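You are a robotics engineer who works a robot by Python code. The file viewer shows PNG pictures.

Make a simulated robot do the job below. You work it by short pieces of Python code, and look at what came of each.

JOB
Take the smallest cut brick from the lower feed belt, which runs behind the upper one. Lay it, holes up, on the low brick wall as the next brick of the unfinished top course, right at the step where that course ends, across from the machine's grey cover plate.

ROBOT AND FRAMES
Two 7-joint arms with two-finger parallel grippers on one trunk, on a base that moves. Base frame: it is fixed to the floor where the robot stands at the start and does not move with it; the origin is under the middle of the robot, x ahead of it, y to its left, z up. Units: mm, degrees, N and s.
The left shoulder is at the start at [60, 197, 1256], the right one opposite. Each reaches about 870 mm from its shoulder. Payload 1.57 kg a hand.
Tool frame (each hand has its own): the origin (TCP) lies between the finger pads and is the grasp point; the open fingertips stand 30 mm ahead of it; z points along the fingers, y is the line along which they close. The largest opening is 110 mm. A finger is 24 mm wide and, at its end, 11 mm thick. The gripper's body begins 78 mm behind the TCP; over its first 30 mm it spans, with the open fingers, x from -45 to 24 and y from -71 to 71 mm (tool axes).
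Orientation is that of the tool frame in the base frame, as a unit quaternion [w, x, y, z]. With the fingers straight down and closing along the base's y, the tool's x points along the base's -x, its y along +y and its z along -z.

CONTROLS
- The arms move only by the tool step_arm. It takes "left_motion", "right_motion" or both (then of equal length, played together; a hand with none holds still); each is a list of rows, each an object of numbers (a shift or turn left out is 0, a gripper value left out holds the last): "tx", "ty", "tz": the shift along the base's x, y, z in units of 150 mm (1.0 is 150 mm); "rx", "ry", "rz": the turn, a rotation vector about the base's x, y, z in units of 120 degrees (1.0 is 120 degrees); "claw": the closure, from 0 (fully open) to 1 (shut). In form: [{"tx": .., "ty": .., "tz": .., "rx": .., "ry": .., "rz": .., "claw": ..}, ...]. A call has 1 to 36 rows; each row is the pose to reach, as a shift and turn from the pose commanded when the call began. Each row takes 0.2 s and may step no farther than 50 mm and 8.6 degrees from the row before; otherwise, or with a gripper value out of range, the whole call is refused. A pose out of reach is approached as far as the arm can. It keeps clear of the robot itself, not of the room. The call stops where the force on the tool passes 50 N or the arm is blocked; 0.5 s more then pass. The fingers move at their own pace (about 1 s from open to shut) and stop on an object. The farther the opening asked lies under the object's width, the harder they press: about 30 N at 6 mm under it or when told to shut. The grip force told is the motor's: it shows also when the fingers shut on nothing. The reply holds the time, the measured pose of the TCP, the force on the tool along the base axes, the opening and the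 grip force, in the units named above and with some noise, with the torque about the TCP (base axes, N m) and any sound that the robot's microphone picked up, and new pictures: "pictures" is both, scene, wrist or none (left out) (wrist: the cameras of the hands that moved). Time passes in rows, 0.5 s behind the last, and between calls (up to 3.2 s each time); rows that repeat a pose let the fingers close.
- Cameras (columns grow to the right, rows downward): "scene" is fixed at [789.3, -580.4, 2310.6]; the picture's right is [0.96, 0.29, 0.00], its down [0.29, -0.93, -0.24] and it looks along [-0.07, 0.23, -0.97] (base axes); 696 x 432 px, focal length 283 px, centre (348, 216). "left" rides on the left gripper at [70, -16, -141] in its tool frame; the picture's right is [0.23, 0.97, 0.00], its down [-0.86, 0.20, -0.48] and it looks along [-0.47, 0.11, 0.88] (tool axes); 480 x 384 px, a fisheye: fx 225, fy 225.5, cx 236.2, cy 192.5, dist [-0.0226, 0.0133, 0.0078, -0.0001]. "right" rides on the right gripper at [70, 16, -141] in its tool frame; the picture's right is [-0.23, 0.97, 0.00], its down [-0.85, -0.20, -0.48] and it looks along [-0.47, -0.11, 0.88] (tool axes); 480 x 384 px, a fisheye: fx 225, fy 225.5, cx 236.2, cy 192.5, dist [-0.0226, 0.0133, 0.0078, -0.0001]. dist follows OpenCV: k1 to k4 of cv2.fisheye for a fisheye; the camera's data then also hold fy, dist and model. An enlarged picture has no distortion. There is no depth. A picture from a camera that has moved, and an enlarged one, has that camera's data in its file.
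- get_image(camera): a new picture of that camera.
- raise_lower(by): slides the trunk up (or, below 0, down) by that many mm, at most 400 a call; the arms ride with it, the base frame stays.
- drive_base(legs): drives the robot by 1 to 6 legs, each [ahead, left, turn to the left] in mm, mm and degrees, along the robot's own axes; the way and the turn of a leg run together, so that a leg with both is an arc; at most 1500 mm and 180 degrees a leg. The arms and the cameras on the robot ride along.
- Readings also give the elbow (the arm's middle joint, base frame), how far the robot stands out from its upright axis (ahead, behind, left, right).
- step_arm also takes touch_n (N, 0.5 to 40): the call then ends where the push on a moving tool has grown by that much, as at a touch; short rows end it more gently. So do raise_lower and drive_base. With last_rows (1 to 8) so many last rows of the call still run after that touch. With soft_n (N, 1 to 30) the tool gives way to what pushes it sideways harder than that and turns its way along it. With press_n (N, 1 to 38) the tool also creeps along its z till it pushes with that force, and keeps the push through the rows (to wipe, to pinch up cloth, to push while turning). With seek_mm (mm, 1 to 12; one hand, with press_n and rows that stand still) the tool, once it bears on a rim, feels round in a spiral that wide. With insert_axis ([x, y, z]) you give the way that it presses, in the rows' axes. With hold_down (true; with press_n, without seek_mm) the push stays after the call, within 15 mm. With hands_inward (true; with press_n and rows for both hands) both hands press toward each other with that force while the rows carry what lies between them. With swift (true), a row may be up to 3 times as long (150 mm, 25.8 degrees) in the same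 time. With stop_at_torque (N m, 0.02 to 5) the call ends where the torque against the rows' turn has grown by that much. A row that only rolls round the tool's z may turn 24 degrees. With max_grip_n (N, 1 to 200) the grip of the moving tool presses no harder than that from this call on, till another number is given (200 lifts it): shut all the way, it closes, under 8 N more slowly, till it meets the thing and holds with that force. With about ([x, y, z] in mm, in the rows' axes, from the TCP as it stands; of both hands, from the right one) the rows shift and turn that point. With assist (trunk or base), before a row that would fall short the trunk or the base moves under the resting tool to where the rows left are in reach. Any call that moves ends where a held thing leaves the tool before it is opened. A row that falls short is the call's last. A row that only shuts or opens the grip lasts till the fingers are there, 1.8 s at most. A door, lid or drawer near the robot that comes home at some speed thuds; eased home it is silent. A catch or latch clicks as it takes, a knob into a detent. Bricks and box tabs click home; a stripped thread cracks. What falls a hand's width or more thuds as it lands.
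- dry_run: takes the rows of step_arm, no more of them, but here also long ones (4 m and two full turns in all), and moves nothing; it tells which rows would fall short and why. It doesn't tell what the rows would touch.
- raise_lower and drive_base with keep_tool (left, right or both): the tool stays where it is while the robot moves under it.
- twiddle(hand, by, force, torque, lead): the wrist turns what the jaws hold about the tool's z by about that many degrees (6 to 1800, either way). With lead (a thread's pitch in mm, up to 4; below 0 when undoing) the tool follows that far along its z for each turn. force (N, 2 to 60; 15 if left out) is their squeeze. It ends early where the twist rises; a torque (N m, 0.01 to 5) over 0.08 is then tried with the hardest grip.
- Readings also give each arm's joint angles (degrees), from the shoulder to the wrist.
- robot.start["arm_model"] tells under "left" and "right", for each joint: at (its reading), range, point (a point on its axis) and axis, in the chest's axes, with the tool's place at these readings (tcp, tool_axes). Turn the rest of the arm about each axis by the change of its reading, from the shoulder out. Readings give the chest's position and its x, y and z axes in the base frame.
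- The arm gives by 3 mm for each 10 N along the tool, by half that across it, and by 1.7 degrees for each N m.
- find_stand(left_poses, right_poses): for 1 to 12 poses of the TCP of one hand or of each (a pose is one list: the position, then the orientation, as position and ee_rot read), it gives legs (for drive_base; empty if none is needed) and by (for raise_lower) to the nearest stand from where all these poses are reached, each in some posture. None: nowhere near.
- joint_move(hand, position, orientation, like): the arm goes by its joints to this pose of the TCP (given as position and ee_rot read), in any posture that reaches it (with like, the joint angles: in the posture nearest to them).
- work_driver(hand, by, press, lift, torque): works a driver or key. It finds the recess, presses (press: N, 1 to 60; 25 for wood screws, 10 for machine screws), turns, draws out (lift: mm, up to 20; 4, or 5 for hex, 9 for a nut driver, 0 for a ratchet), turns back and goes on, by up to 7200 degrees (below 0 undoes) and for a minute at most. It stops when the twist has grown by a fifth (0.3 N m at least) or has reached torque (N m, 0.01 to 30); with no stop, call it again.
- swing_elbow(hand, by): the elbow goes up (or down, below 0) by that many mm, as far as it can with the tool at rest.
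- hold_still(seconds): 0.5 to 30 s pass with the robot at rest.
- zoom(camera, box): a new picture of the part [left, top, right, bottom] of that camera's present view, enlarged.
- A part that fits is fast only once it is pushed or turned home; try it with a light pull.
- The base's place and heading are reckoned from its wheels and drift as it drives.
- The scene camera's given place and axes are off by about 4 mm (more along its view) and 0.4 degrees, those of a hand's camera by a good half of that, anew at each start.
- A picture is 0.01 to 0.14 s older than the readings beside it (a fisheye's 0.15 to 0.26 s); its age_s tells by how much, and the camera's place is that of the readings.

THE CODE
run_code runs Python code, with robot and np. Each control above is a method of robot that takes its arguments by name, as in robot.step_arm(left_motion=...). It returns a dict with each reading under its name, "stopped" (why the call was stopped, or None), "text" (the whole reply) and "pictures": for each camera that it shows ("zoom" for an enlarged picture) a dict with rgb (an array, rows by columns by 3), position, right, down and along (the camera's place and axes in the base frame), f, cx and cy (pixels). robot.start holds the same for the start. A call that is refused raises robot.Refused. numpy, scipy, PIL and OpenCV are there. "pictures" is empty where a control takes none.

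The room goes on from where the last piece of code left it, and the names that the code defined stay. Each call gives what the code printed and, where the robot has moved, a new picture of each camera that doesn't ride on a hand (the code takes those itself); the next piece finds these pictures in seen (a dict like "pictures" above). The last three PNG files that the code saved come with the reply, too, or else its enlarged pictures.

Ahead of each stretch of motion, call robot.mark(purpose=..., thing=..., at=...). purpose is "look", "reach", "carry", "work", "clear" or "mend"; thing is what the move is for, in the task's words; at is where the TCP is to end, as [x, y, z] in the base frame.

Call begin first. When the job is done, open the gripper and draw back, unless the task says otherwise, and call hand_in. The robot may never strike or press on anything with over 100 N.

Request:
begin()

```text
The code runs in /workdir/runs/start0.
time_s: 0.0
left_position: [434.8, 119.3, 1466.2]
left_ee_rot: [0.0, 0.0, 1.0, 0.0]
left_contact_force: [-1.2, -0.1, -0.2]
left_wrist_torque: [0.02, -0.01, 0.0]
left_grip_width: 110.1
left_gripper_force: 0.1
left_joint angles: [-11.7, 15.0, 0.0, 49.8, 0.0, 115.1, 11.7]
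left_elbow: [174.7, 171.1, 1544.6]
right_position: [363.0, -266.2, 1464.3]
right_ee_rot: [-0.001, 0.0, 1.0, 0.0]
right_contact_force: [-0.2, 0.5, -0.7]
right_wrist_torque: [0.02, 0.0, 0.0]
right_grip_width: 110.0
right_gripper_force: 0.1
right_joint angles: [9.9, -0.9, -2.9, 70.6, 0.0, 110.3, -12.8]
right_elbow: [91.2, -204.7, 1566.6]
trunk travel left (down, up): [-751.0, 239.0]
robot x, y, heading: [0.5, 1.0, 0.2]
stands out: [479.0, 323.0, 306.0, 338.0]
chest position: [1.8, -1.3, 1256.3]
chest axes: [[1.0, 0.0, -0.0016], [0.0, 1.0, 0.0005], [0.0016, -0.0005, 1.0]]
at 0 s; pictures: scene
```

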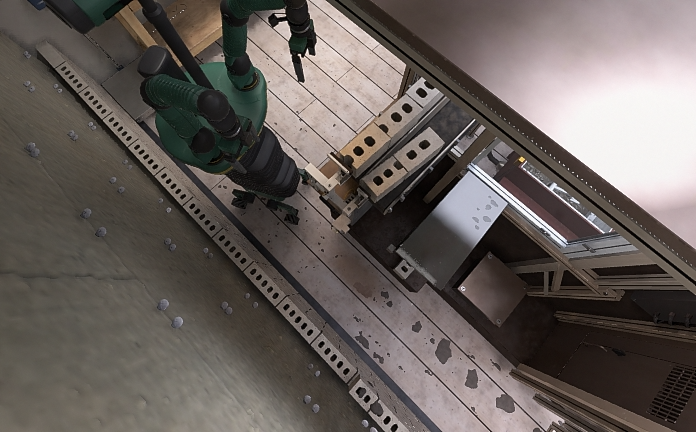

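```python
from PIL import Image
import json
def save(p,name,s=1):
    im=Image.fromarray(p['rgb'])
    if s!=1: im=im.resize((int(im.width*s),int(im.height*s)),Image.LANCZOS)
    im.save(name)
print(robot.start.keys())
print(robot.start['arm_model'])
sc=robot.get_image(camera='scene')['pictures']['scene']
save(sc,'scene.png',2)
l=robot.get_image(camera='left')['pictures']['left']; r=robot.get_image(camera='right')['pictures']['right']
save(l,'l.png',2); save(r,'r.png',2)
print({k:v for k,v in sc.items() if k!='rgb'})
print({k:v for k,v in l.items() if k!='rgb'})
```

```text
dict_keys(['stopped', 'text', 'time_s', 'left_position', 'left_ee_rot', 'left_contact_force', 'left_wrist_torque', 'left_grip_width', 'left_gripper_force', 'left_joint angles', 'left_elbow', 'right_position', 'right_ee_rot', 'right_contact_force', 'right_wrist_torque', 'right_grip_width', 'right_gripper_force', 'right_joint angles', 'right_elbow', 'trunk travel left (down, up)', 'robot x, y, heading', 'stands out', 'chest position', 'chest axes', 'pictures', 'arm_model'])
{'left': {'at': [-11.7, 14.96, 0.01, 49.76, -0.01, 115.12, 11.7], 'range': [[-129.0, 129.0], [-18.0, 155.0], [-147.0, 147.0], [2.0, 147.0], [-164.0, 164.0], [-115.0, 115.0], [-172.0, 172.0]], 'point': [[58.2, 197.7, -99.0], [58.0, 197.8, 1.0], [81.4, 192.9, 91.0], [169.6, 174.7, 292.1], [242.3, 159.6, 366.6], [428.5, 121.1, 456.7], [428.8, 121.0, 386.7]], 'axis': [[-0.0016, 0.0005, 1.0], [0.2027, 0.9792, -0.0001], [-0.2513, 0.0519, -0.9665], [0.2029, 0.9792, -0.0002], [-0.8848, 0.1832, -0.4285], [0.2028, 0.9792, 0.0001], [-0.0043, 0.0008, 1.0]], 'slides': [False, False, False, False, False, False, False], 'tcp': [429.5, 120.9, 213.7], 'tool_axes': [[-1.0, 0.0, -0.0043], [0.0, 1.0, -0.0008], [0.0043, -0.0008, -1.0]]}, 'right': {'at':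 [9.85, -0.88, -2.93, 70.6, -0.04, 110.25, -12.8], 'range': [[-129.0, 129.0], [-18.0, 155.0], [-147.0, 147.0], [2.0, 147.0], [-164.0, 164.0], [-115.0, 115.0], [-172.0, 172.0]], 'point': [[58.2, -196.7, -98.9], [58.0, -196.6, 1.1], [56.4, -196.3, 94.3], [87.4, -203.5, 312.3], [165.8, -221.4, 380.1], [358.1, -265.0, 453.3], [358.3, -265.1, 383.3]], 'axis': [[0.0016, -0.0005, -1.0], [0.1711, 0.9853, -0.0002], [-0.0168, 0.0031, 0.9999], [0.2212, 0.9752, 0.0007], [0.9141, -0.2076, 0.3483], [0.2215, 0.9752, 0.0], [0.0022, -0.0005, -1.0]], 'slides': [False, False, False, False, False, False, False], 'tcp': [358.7, -265.2, 210.3], 'tool_axes': [[-1.0, 0.0, -0.0022], [0.0, 1.0, -0.0005], [0.0022, -0.0005, -1.0]]}}
{'position': array([ 789.3, -580.4, 2310.6]), 'right': array([0.9558, 0.2941, 0.    ]), 'down': array([ 0.2854, -0.9276, -0.241 ]), 'along': array([-0.0709,  0.2303, -0.9705]), 'f': 282.9, 'cx': 348.0, 'cy': 216.0, 'age_s': 0.048}
{'position': array([ 363.8,  102.4, 1608.9]), 'right': array([-2.269e-01,  9.739e-01,  5.000e-04]), 'down': array([0.8542, 0.1988, 0.4805]), 'along': array([ 0.4679,  0.1095, -0.8769]), 'f': 225.0, 'cx': 236.2, 'cy': 192.5, 'fy': 225.5, 'dist': array([-0.0226,  0.0133,  0.0078, -0.0001]), 'model': 'fisheye', 'age_s': 0.201}
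at 0 s; pictures: scene.png, l.png, r.png
```

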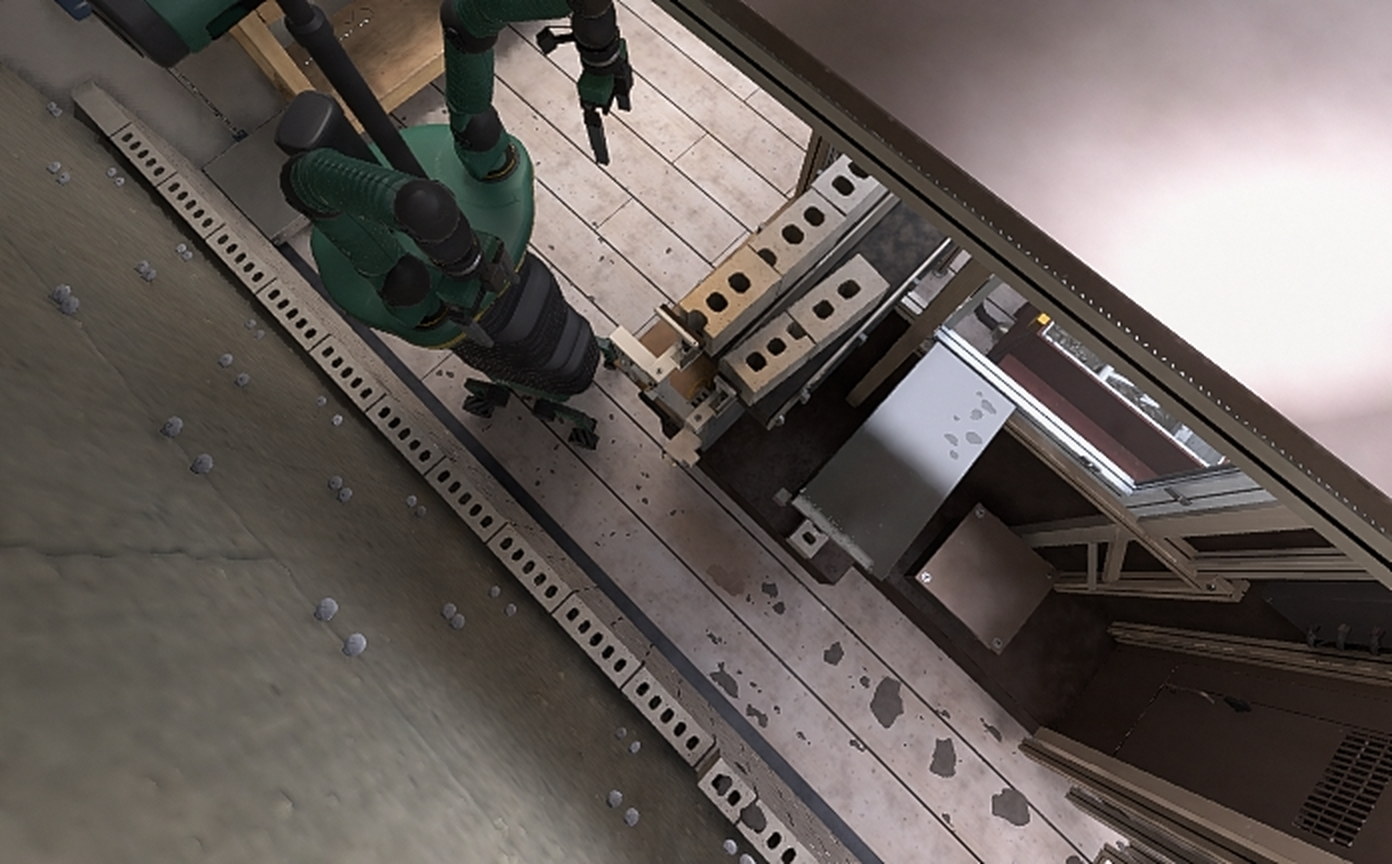

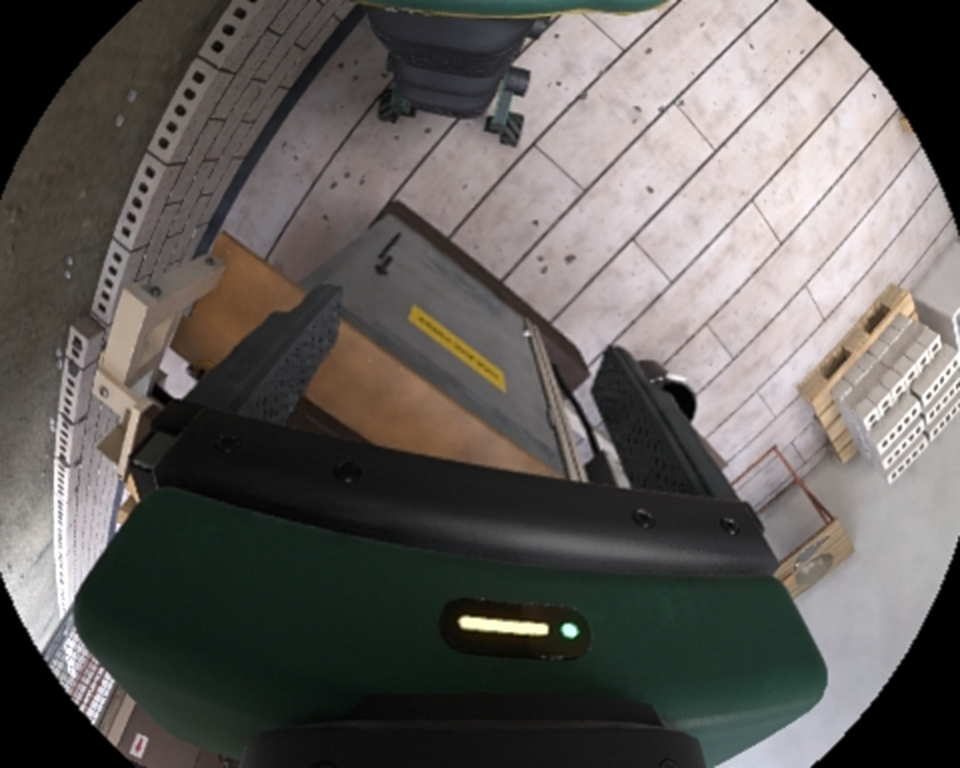

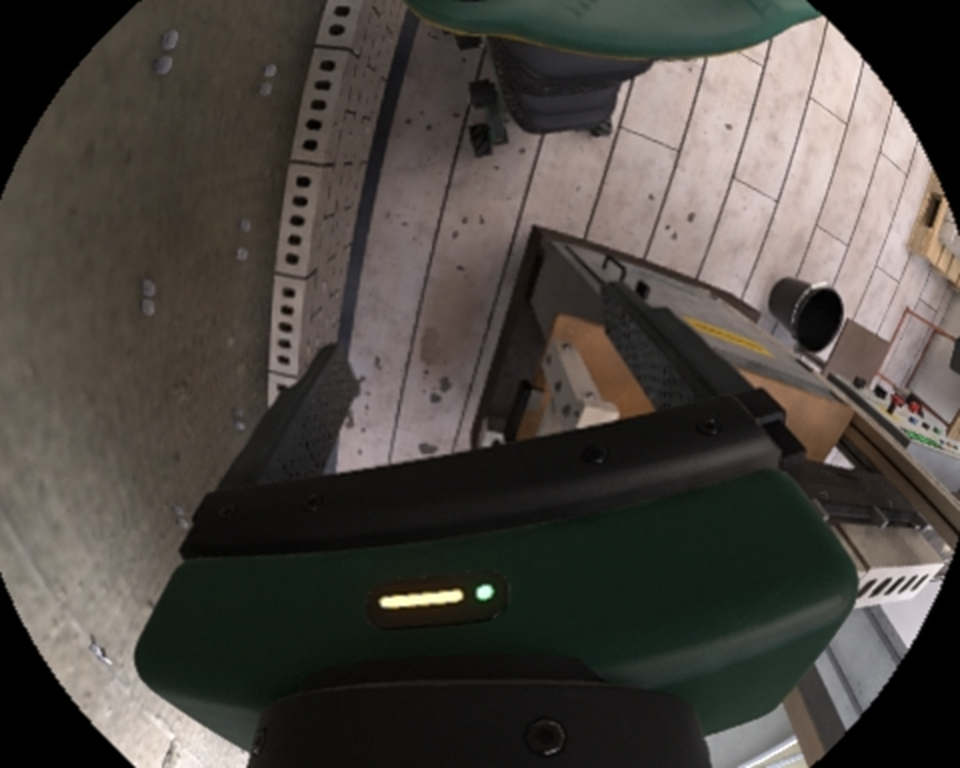

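```python
z1=robot.zoom(camera='scene',box=[320,70,480,230])['pictures']['zoom']
print({k:v for k,v in z1.items() if k!='rgb'},z1['rgb'].shape)
save(z1,'z1.png',2)
z2=robot.zoom(camera='scene',box=[345,120,455,210])['pictures']['zoom']
save(z2,'z2.png',2)
z3=robot.zoom(camera='scene',box=[300,330,420,432])['pictures']['zoom']
save(z3,'z3.png',2)
```

```text
{'position': array([ 789.3, -580.4, 2310.6]), 'right': array([0.9558, 0.2941, 0.    ]), 'down': array([ 0.2854, -0.9276, -0.241 ]), 'along': array([-0.0709,  0.2303, -0.9705]), 'f': 763.9, 'cx': 207.6, 'cy': 394.2, 'age_s': 0.048} (432, 696, 3)
at 0 s; pictures: z1.png, z2.png, z3.png
```

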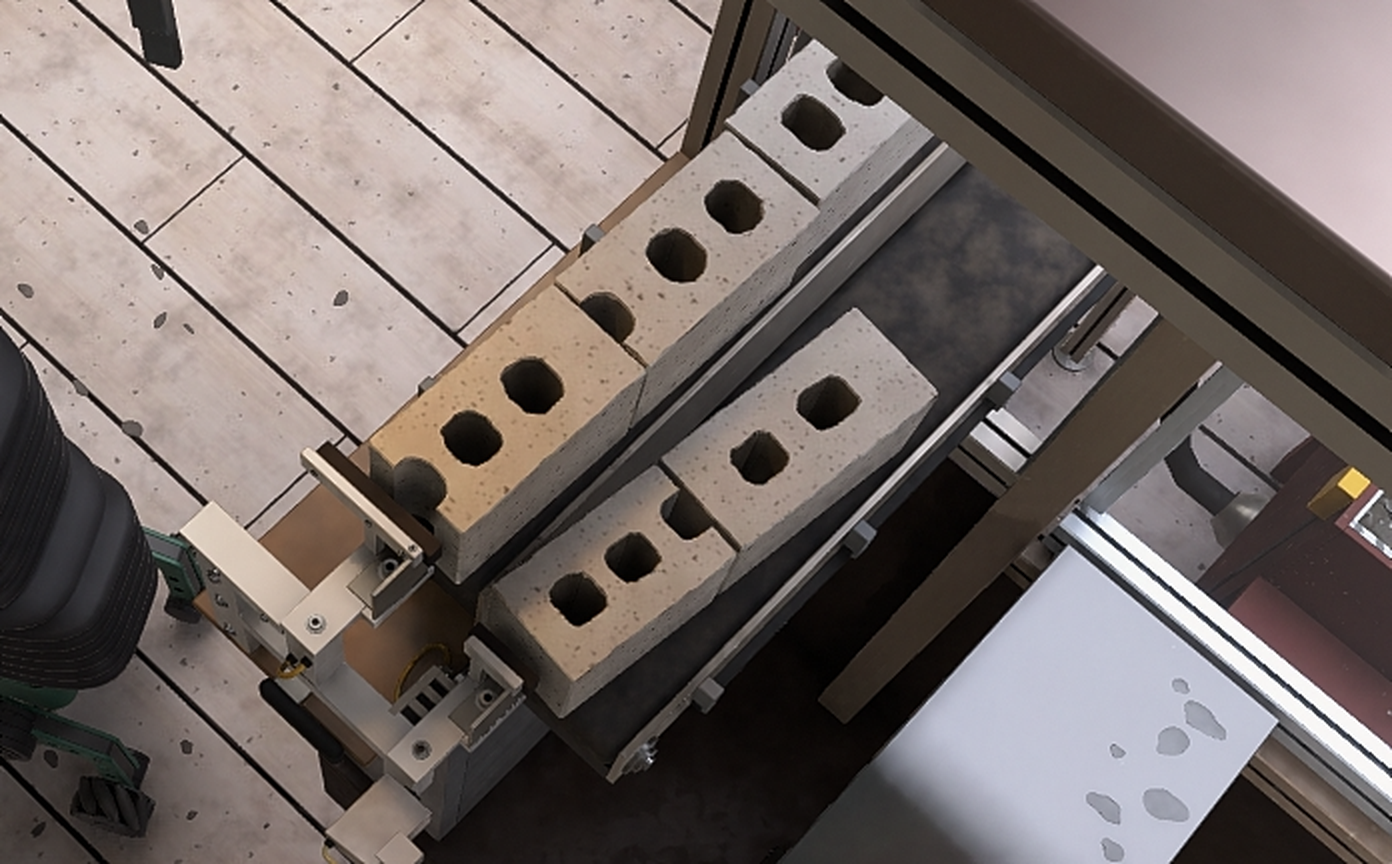

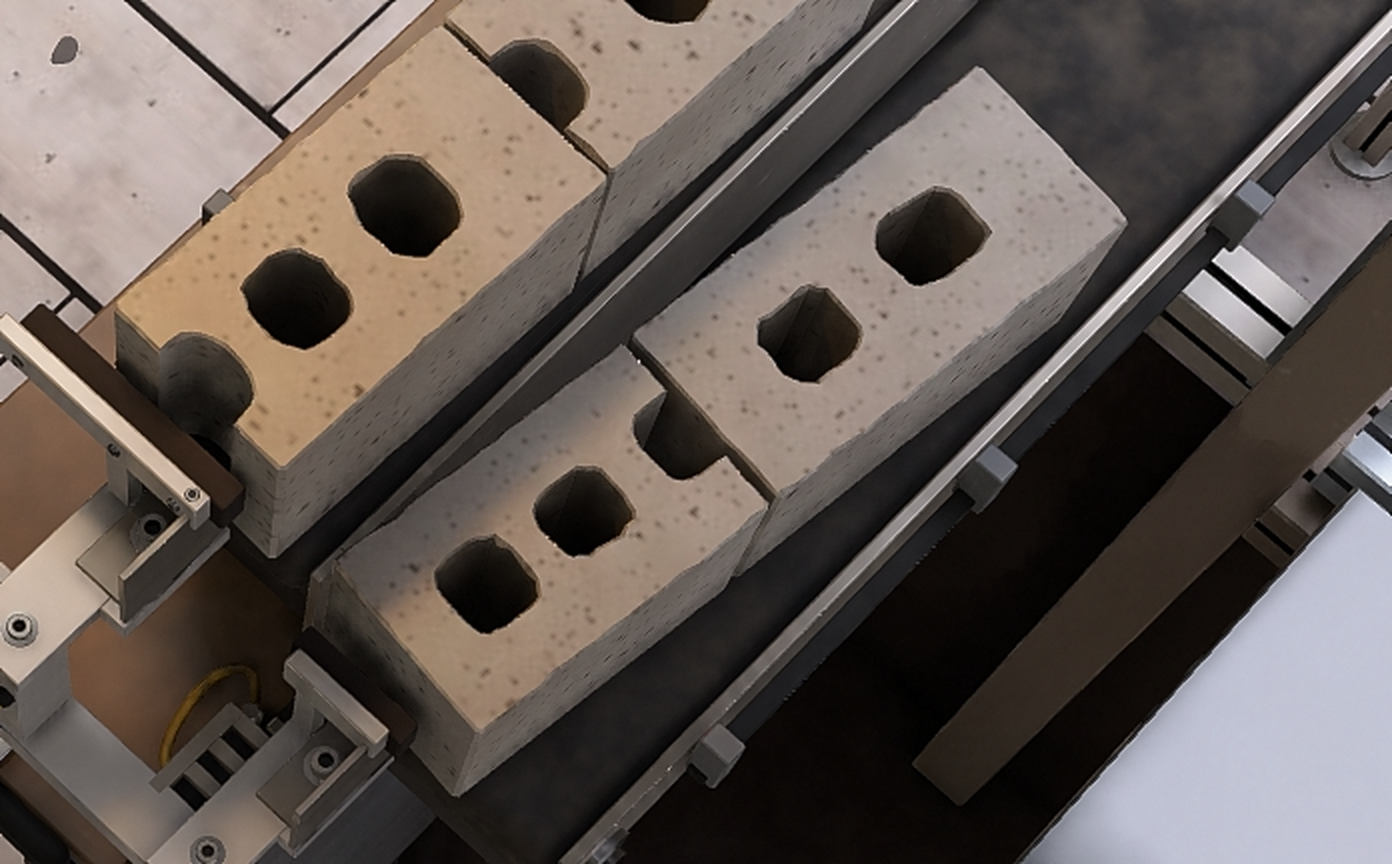

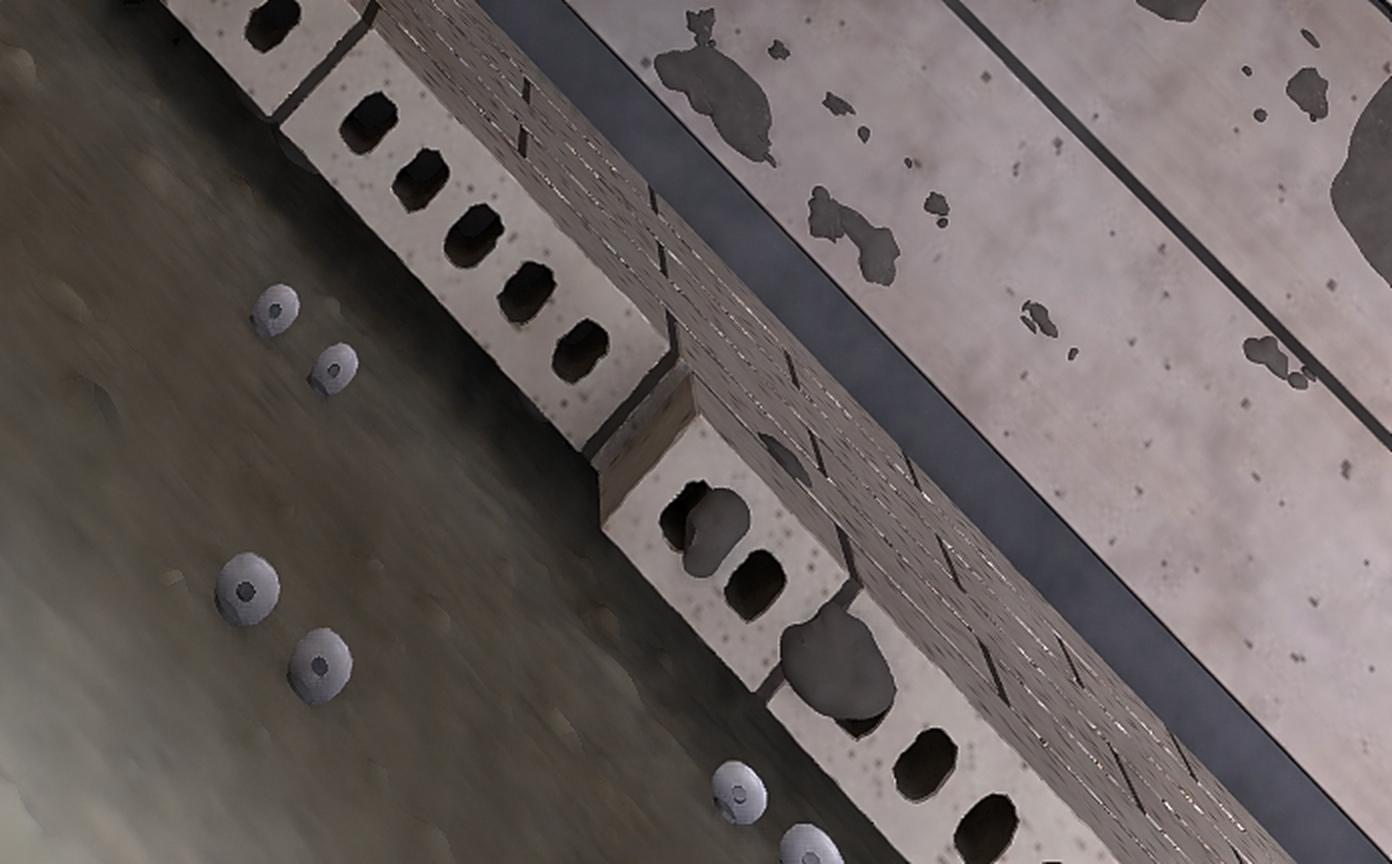

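```python
z4=robot.zoom(camera='scene',box=[360,190,500,300])['pictures']['zoom']
save(z4,'z4.png',2)
z5=robot.zoom(camera='left',box=[0,100,130,260])['pictures']['zoom']
print({k:v for k,v in z5.items() if k!='rgb'},z5['rgb'].shape)
save(z5,'z5.png',2)
z6=robot.zoom(camera='right',box=[360,180,480,340])['pictures']['zoom']
save(z6,'z6.png',2)
```

```text
{'position': array([ 363.8,  102.4, 1608.9]), 'right': array([-2.269e-01,  9.739e-01,  5.000e-04]), 'down': array([0.8542, 0.1988, 0.4805]), 'along': array([ 0.4679,  0.1095, -0.8769]), 'f': 341.8, 'cx': 655.4, 'cy': 278.7, 'age_s': 0.201} (480, 480, 3)
at 0 s; pictures: z4.png, z5.png, z6.png
```

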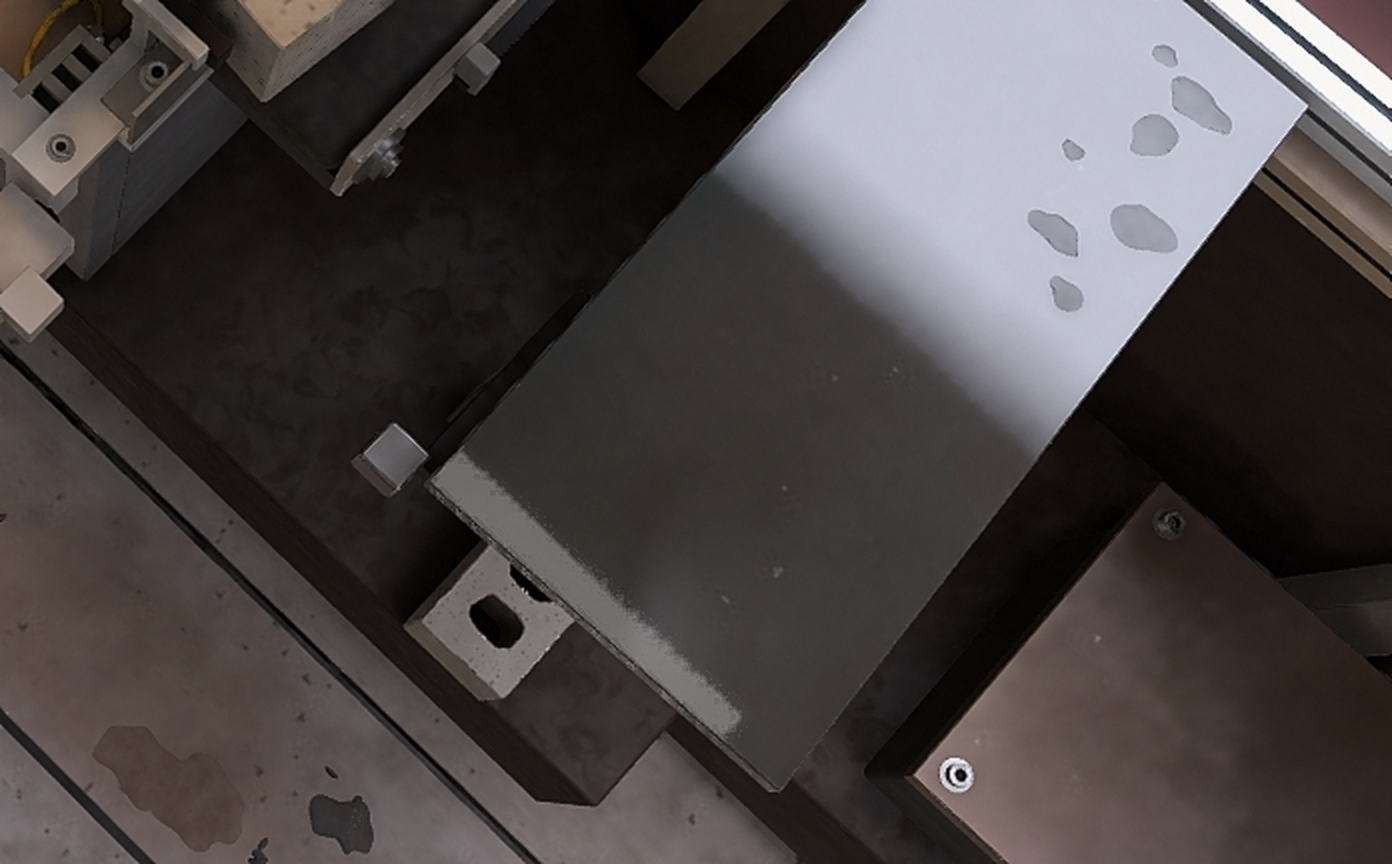

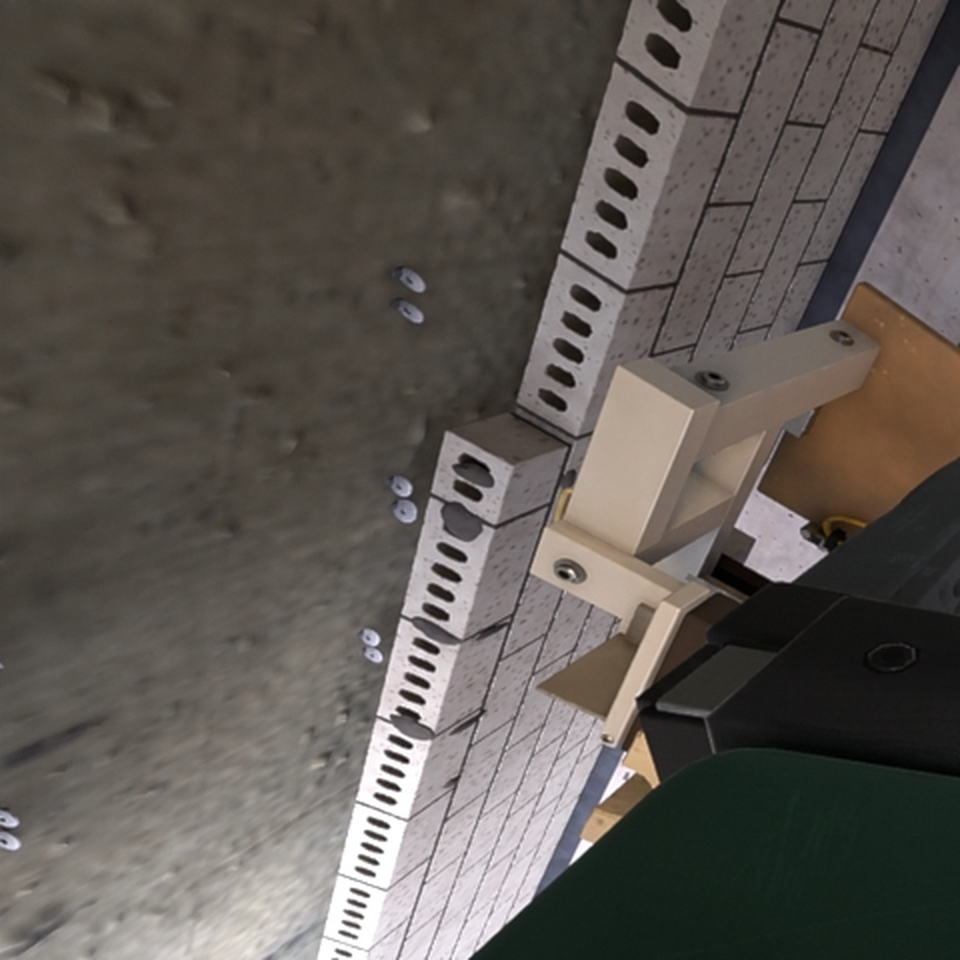

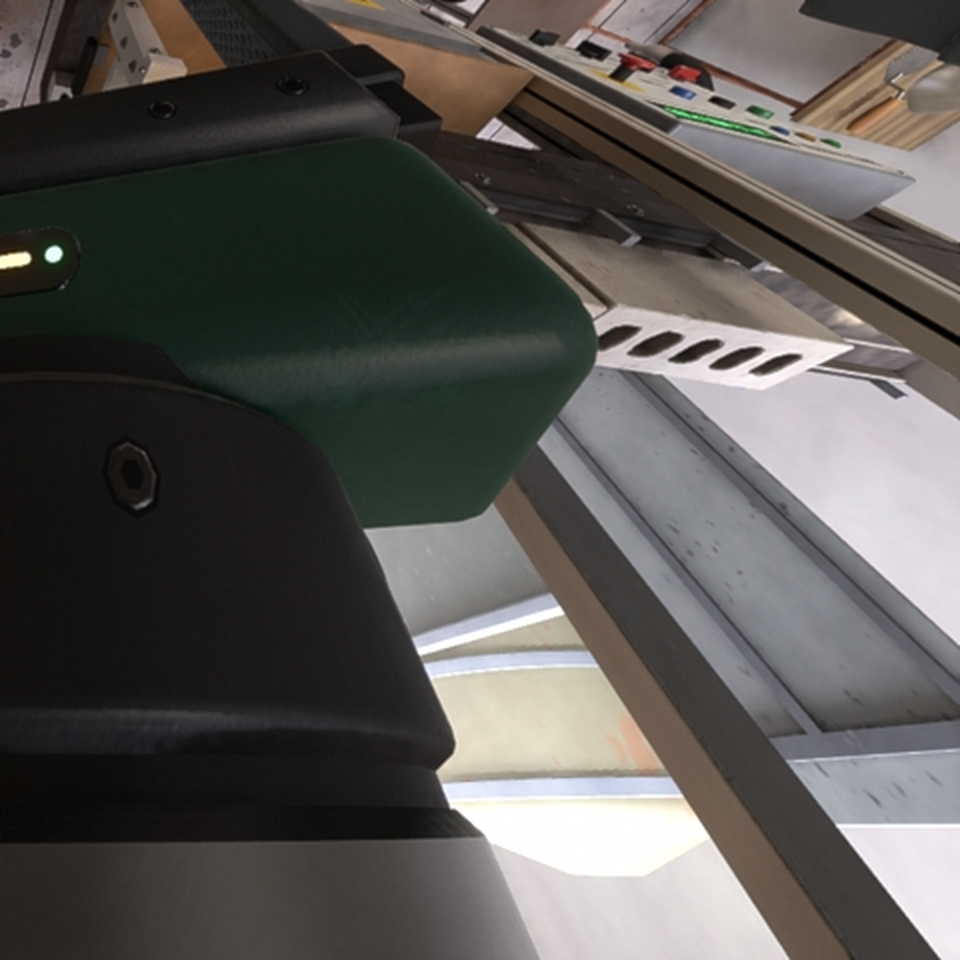

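```python
import cv2
np.set_printoptions(precision=1,suppress=True)
def ray(p,u,v,s=1):
    # u,v in picture scaled by s (pixel centre convention)
    u=(u+0.5)/s-0.5; v=(v+0.5)/s-0.5
    if p.get('model')=='fisheye':
        K=np.array([[p['f'],0,p['cx']],[0,p['fy'],p['cy']],[0,0,1]])
        xd=(u-p['cx'])/p['f']; yd=(v-p['cy'])/p['fy']; td=np.hypot(xd,yd); k=p['dist']; t=td
        for i in range(20):
            t=td/(1+k[0]*t**2+k[1]*t**4+k[2]*t**6+k[3]*t**8)
        d=np.array([xd/td*np.sin(t),yd/td*np.sin(t),np.cos(t)])
    else:
        d=np.array([(u-p['cx'])/p['f'],(v-p['cy'])/p.get('fy',p['f']),1])
    w=d[0]*np.array(p['right'])+d[1]*np.array(p['down'])+d[2]*np.array(p['along'])
    return np.array(p['position'],float),w/np.linalg.norm(w)
def proj(p,X,s=1):
    d=np.array(X,float)-p['position']; x,y,z=d@p['right'],d@p['down'],d@p['along']
    if p.get('model')=='fisheye':
        r=np.hypot(x,y); t=np.arctan2(r,z); k=p['dist']; td=t*(1+k[0]*t**2+k[1]*t**4+k[2]*t**6+k[3]*t**8)
        u=p['cx']+p['f']*td*x/r; v=p['cy']+p['fy']*td*y/r
    else:
        u=p['cx']+p['f']*x/z; v=p['cy']+p.get('fy',p['f'])*y/z
    return np.array([(u+0.5)*s-0.5,(v+0.5)*s-0.5])
def tri(*rays):
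    A=np.zeros((3,3));b=np.zeros(3)
    for o,d in rays:
        M=np.eye(3)-np.outer(d,d);A+=M;b+=M@o
    X=np.linalg.solve(A,b)
    return X,[round(float(np.linalg.norm(np.cross(X-o,d))),1) for o,d in rays]
def atz(r,z):
    o,d=r; return o+d*(z-o[2])/d[2]
for a,b in [((697,412),(511,465)),((604,527),(446,431)),((668,349),(577,437)),((582,450),(517,402)),((375,28),(626,293)),((281,127),(560,254)),((580,350),(552,400)),((369,122),(585,297)),((755,585),(467,490)),((848,577),(497,524)),((245,592),(400,486)),((319,665),(404,510)),((275,311),(409,279))]:
    print(a,tri(ray(z3,*a,2),ray(z5,*b,2)))
print('fixture')
for a,b in [((316,623),(568,571)),((213,502),(693,410)),((180,531),(619,365)),((308,449),(700,585)),((415,550),(608,738))]:
    print(a,tri(ray(z1,*a,2),ray(z5,*b,2)))
```

```text
(697, 412) (array([ 1003.7, -1017.2,   616.9]), [11.9, 11.9])
(604, 527) (array([  967. , -1097.6,   615. ]), [12.4, 12.4])
(668, 349) (array([  988.8, -1011. ,   514.7]), [15.0, 15.0])
(582, 450) (array([  949.2, -1089.1,   513.7]), [12.3, 12.3])
(375, 28) (array([ 731.2, -879.8,  509.2]), [11.1, 11.1])
(281, 127) (array([ 691.4, -958.2,  514.1]), [13.3, 13.3])
(580, 350) (array([  930.3, -1029.8,   517.1]), [13.1, 13.1])
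(369, 122) (array([ 748. , -937. ,  515.2]), [12.7, 12.7])
(755, 585) (array([ 1066.8, -1101. ,   614.3]), [12.1, 12.1])
(848, 577) (array([ 1123.3, -1079.6,   610.7]), [13.5, 13.5])
(245, 592) (array([  857.1, -1032.8,   831.9]), [132.4, 132.4])
(319, 665) (array([  905.2, -1059.8,   816.3]), [131.6, 131.6])
(275, 311) (array([  729.7, -1033.7,   645. ]), [12.2, 12.2])
fixture
(316, 623) (array([ 619.4, -241.1, 1297.3]), [7.9, 7.9])
(213, 502) (array([ 517.9, -170.9, 1285.1]), [8.4, 8.4])
(180, 531) (array([ 502.7, -200. , 1285.5]), [8.2, 8.2])
(308, 449) (array([ 579.8, -136.5, 1340. ]), [5.4, 5.4])
(415, 550) (array([ 675.1, -189.3, 1351.1]), [7.1, 7.1])
at 0 s; pictures: none, as the robot has not moved
```

```python
A_px=[(335,562),(625,345),(768,505),(478,735)]
B_px=[(635,335),(978,67),(1127,222),(778,497)]
U_px=[(116,305),(444,27),(607,175),(281,470)]
for z in (1200,1250,1280,1300,1350,1380):
    for n,px in (('A',A_px),('B',B_px),('U',U_px)):
        P=np.array([atz(ray(z2,*q,2),z) for q in px])
        d=P[1]-P[0]+P[2]-P[3]
        print(z,n,P.mean(0),[round(np.linalg.norm(P[i]-P[(i+1)%4]),1) for i in range(4)],round(np.degrees(np.arctan2(d[1],d[0])),1))
z7=robot.zoom(camera='scene',box=[250,0,350,100])['pictures']['zoom']; save(z7,'z7.png',2)
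z8=robot.zoom(camera='scene',box=[130,50,330,240])['pictures']['zoom']; save(z8,'z8.png',2)
z9=robot.zoom(camera='scene',box=[380,40,540,200])['pictures']['zoom']; save(z9,'z9.png',2)
```

```text
1200 A [ 805.2 -104.7 1200. ] [np.float64(166.0), np.float64(96.9), np.float64(167.2), np.float64(99.4)] 55.8
1200 B [ 913.4   57.2 1200. ] [np.float64(209.8), np.float64(99.4), np.float64(210.9), np.float64(97.7)] 56.3
1200 U [ 687.     6.2 1200. ] [np.float64(204.4), np.float64(104.1), np.float64(206.4), np.float64(107.8)] 60.6
1250 A [ 804.5 -126.1 1250. ] [np.float64(158.5), np.float64(92.5), np.float64(159.7), np.float64(94.9)] 55.8
1250 B [ 907.8   28.5 1250. ] [np.float64(200.4), np.float64(94.9), np.float64(201.4), np.float64(93.3)] 56.3
1250 U [ 691.6  -20.2 1250. ] [np.float64(195.2), np.float64(99.4), np.float64(197.1), np.float64(102.9)] 60.6
1280 A [ 804.1 -138.9 1280. ] [np.float64(154.0), np.float64(89.9), np.float64(155.2), np.float64(92.3)] 55.8
1280 B [ 904.5   11.3 1280. ] [np.float64(194.7), np.float64(92.3), np.float64(195.7), np.float64(90.6)] 56.3
1280 U [ 694.3  -36.1 1280. ] [np.float64(189.6), np.float64(96.6), np.float64(191.6), np.float64(100.0)] 60.6
1300 A [ 803.8 -147.5 1300. ] [np.float64(151.0), np.float64(88.1), np.float64(152.2), np.float64(90.5)] 55.8
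1300 B [ 902.3   -0.2 1300. ] [np.float64(190.9), np.float64(90.5), np.float64(191.9), np.float64(88.9)] 56.3
1300 U [ 696.2  -46.6 1300. ] [np.float64(186.0), np.float64(94.7), np.float64(187.8), np.float64(98.1)] 60.6
1350 A [ 803.1 -168.9 1350. ] [np.float64(143.5), np.float64(83.8), np.float64(144.6), np.float64(86.0)] 55.8
1350 B [ 896.7  -28.9 1350. ] [np.float64(181.5), np.float64(86.0), np.float64(182.4), np.float64(84.5)] 56.3
1350 U [ 700.8  -73.  1350. ] [np.float64(176.8), np.float64(90.0), np.float64(178.5), np.float64(93.2)] 60.6
1380 A [ 802.6 -181.8 1380. ] [np.float64(139.1), np.float64(81.2), np.float64(140.1), np.float64(83.3)] 55.8
1380 B [ 893.3  -46.1 1380. ] [np.float64(175.8), np.float64(83.3), np.float64(176.7), np.float64(81.8)] 56.3
1380 U [ 703.6  -88.9 1380. ] [np.float64(171.2), np.float64(87.2), np.float64(173.0), np.float64(90.3)] 60.6
at 0 s; pictures: z7.png, z8.png, z9.png
```

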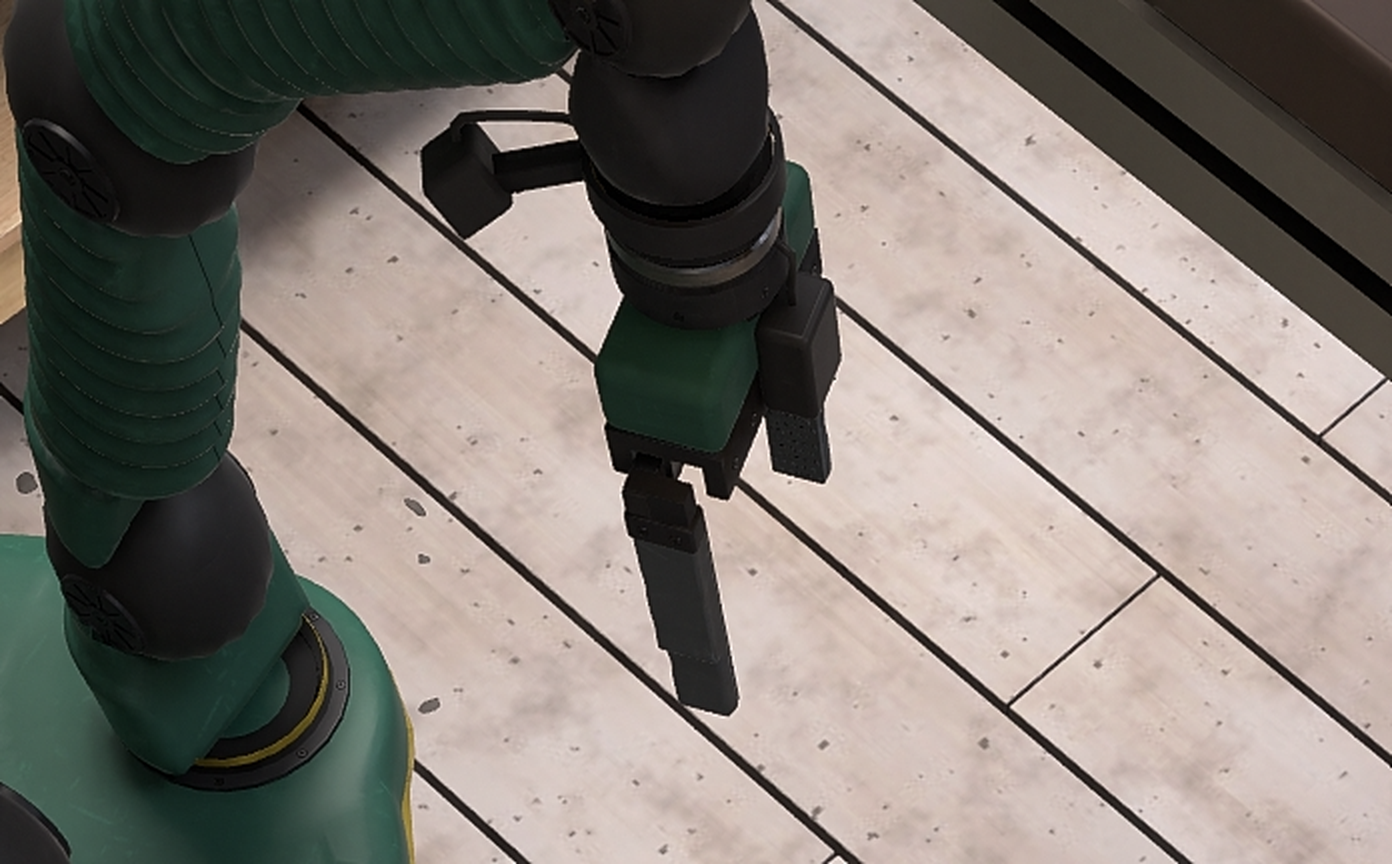

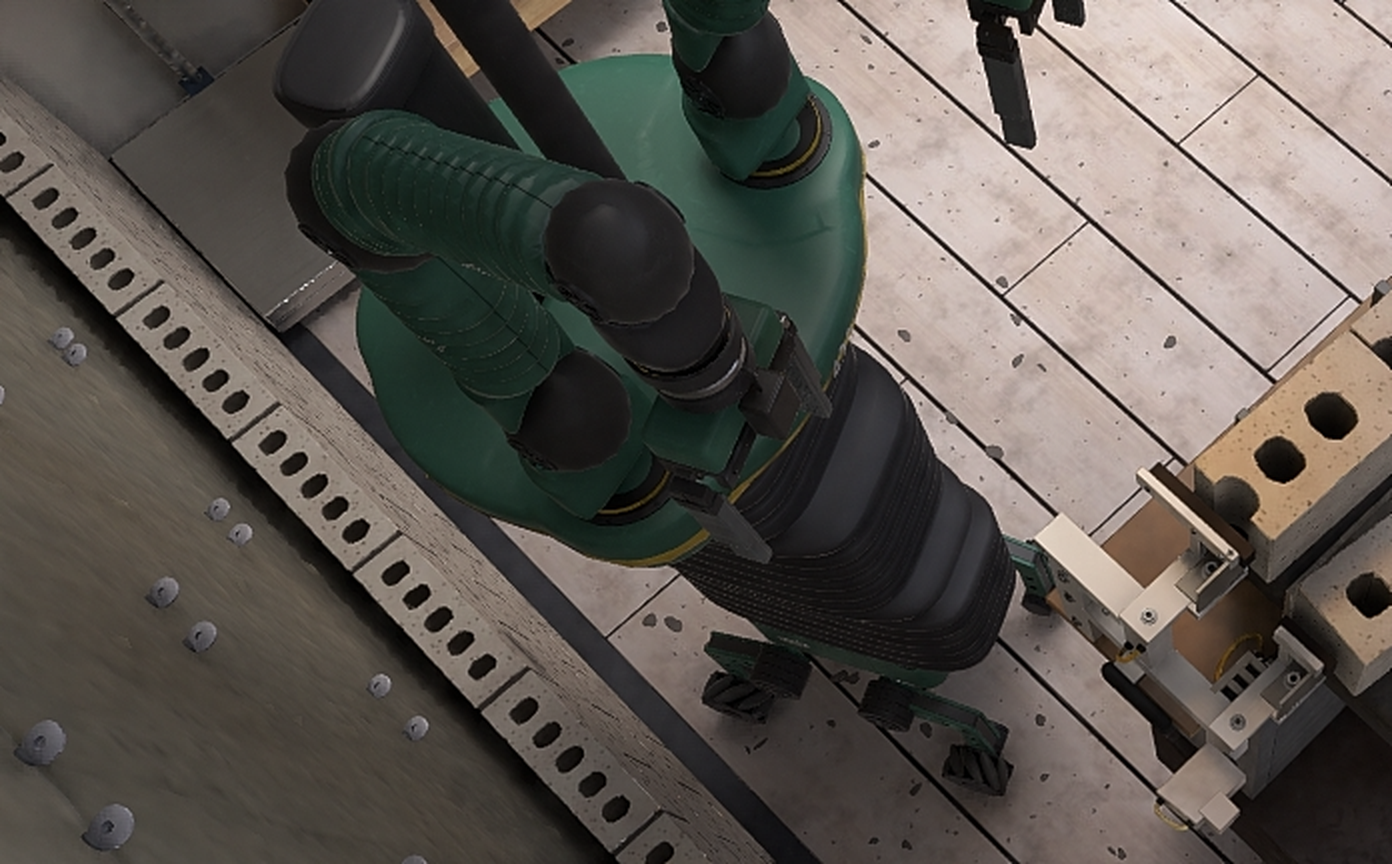

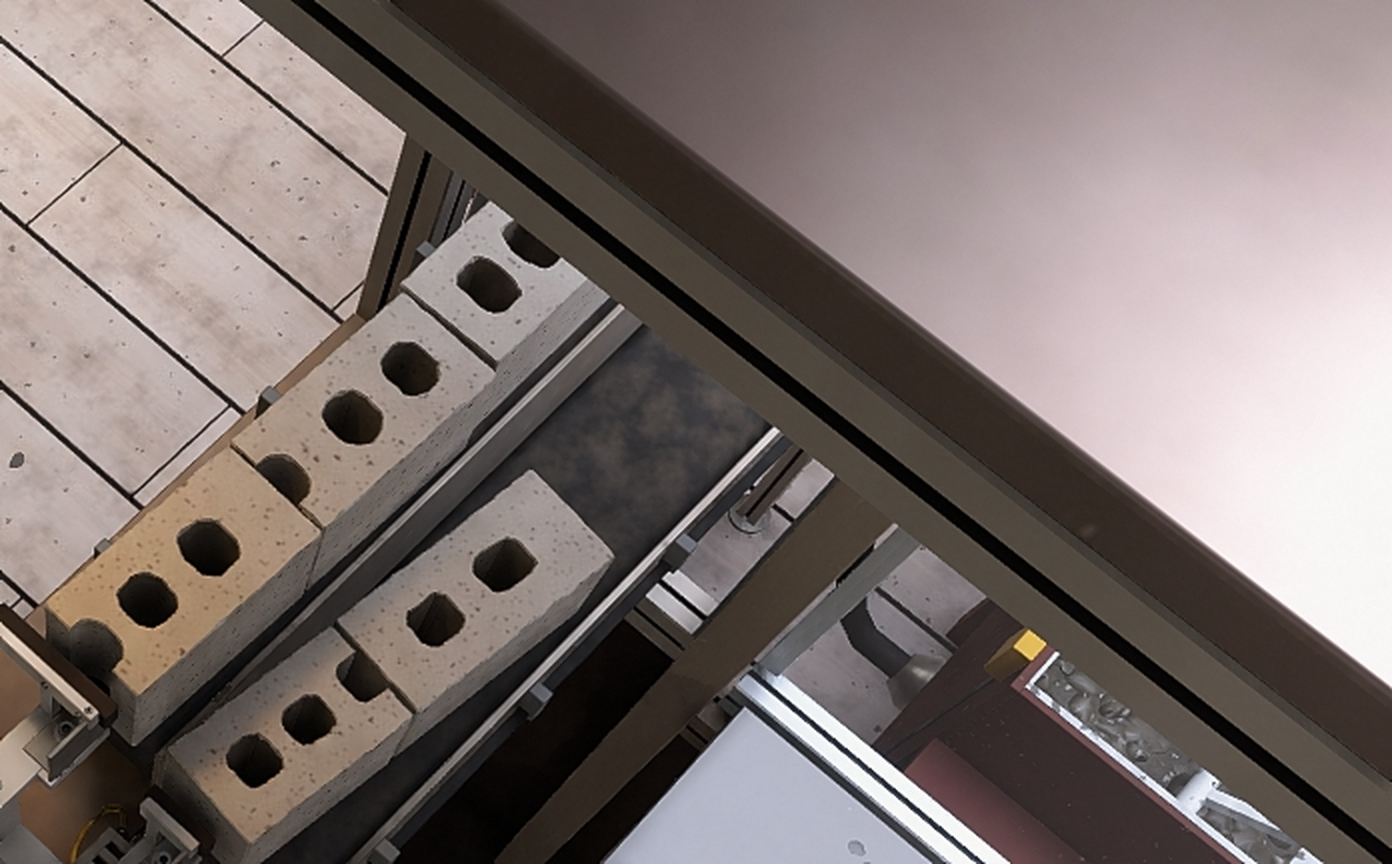

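```python
r1=robot.zoom(camera='right',box=[200,90,360,250])['pictures']['zoom']; save(r1,'r1.png',2)
r2=robot.zoom(camera='right',box=[120,0,330,160])['pictures']['zoom']; save(r2,'r2.png',2)
l1=robot.zoom(camera='left',box=[90,0,300,200])['pictures']['zoom']; save(l1,'l1.png',2)
```

```text
at 0 s; pictures: r1.png, r2.png, l1.png
```

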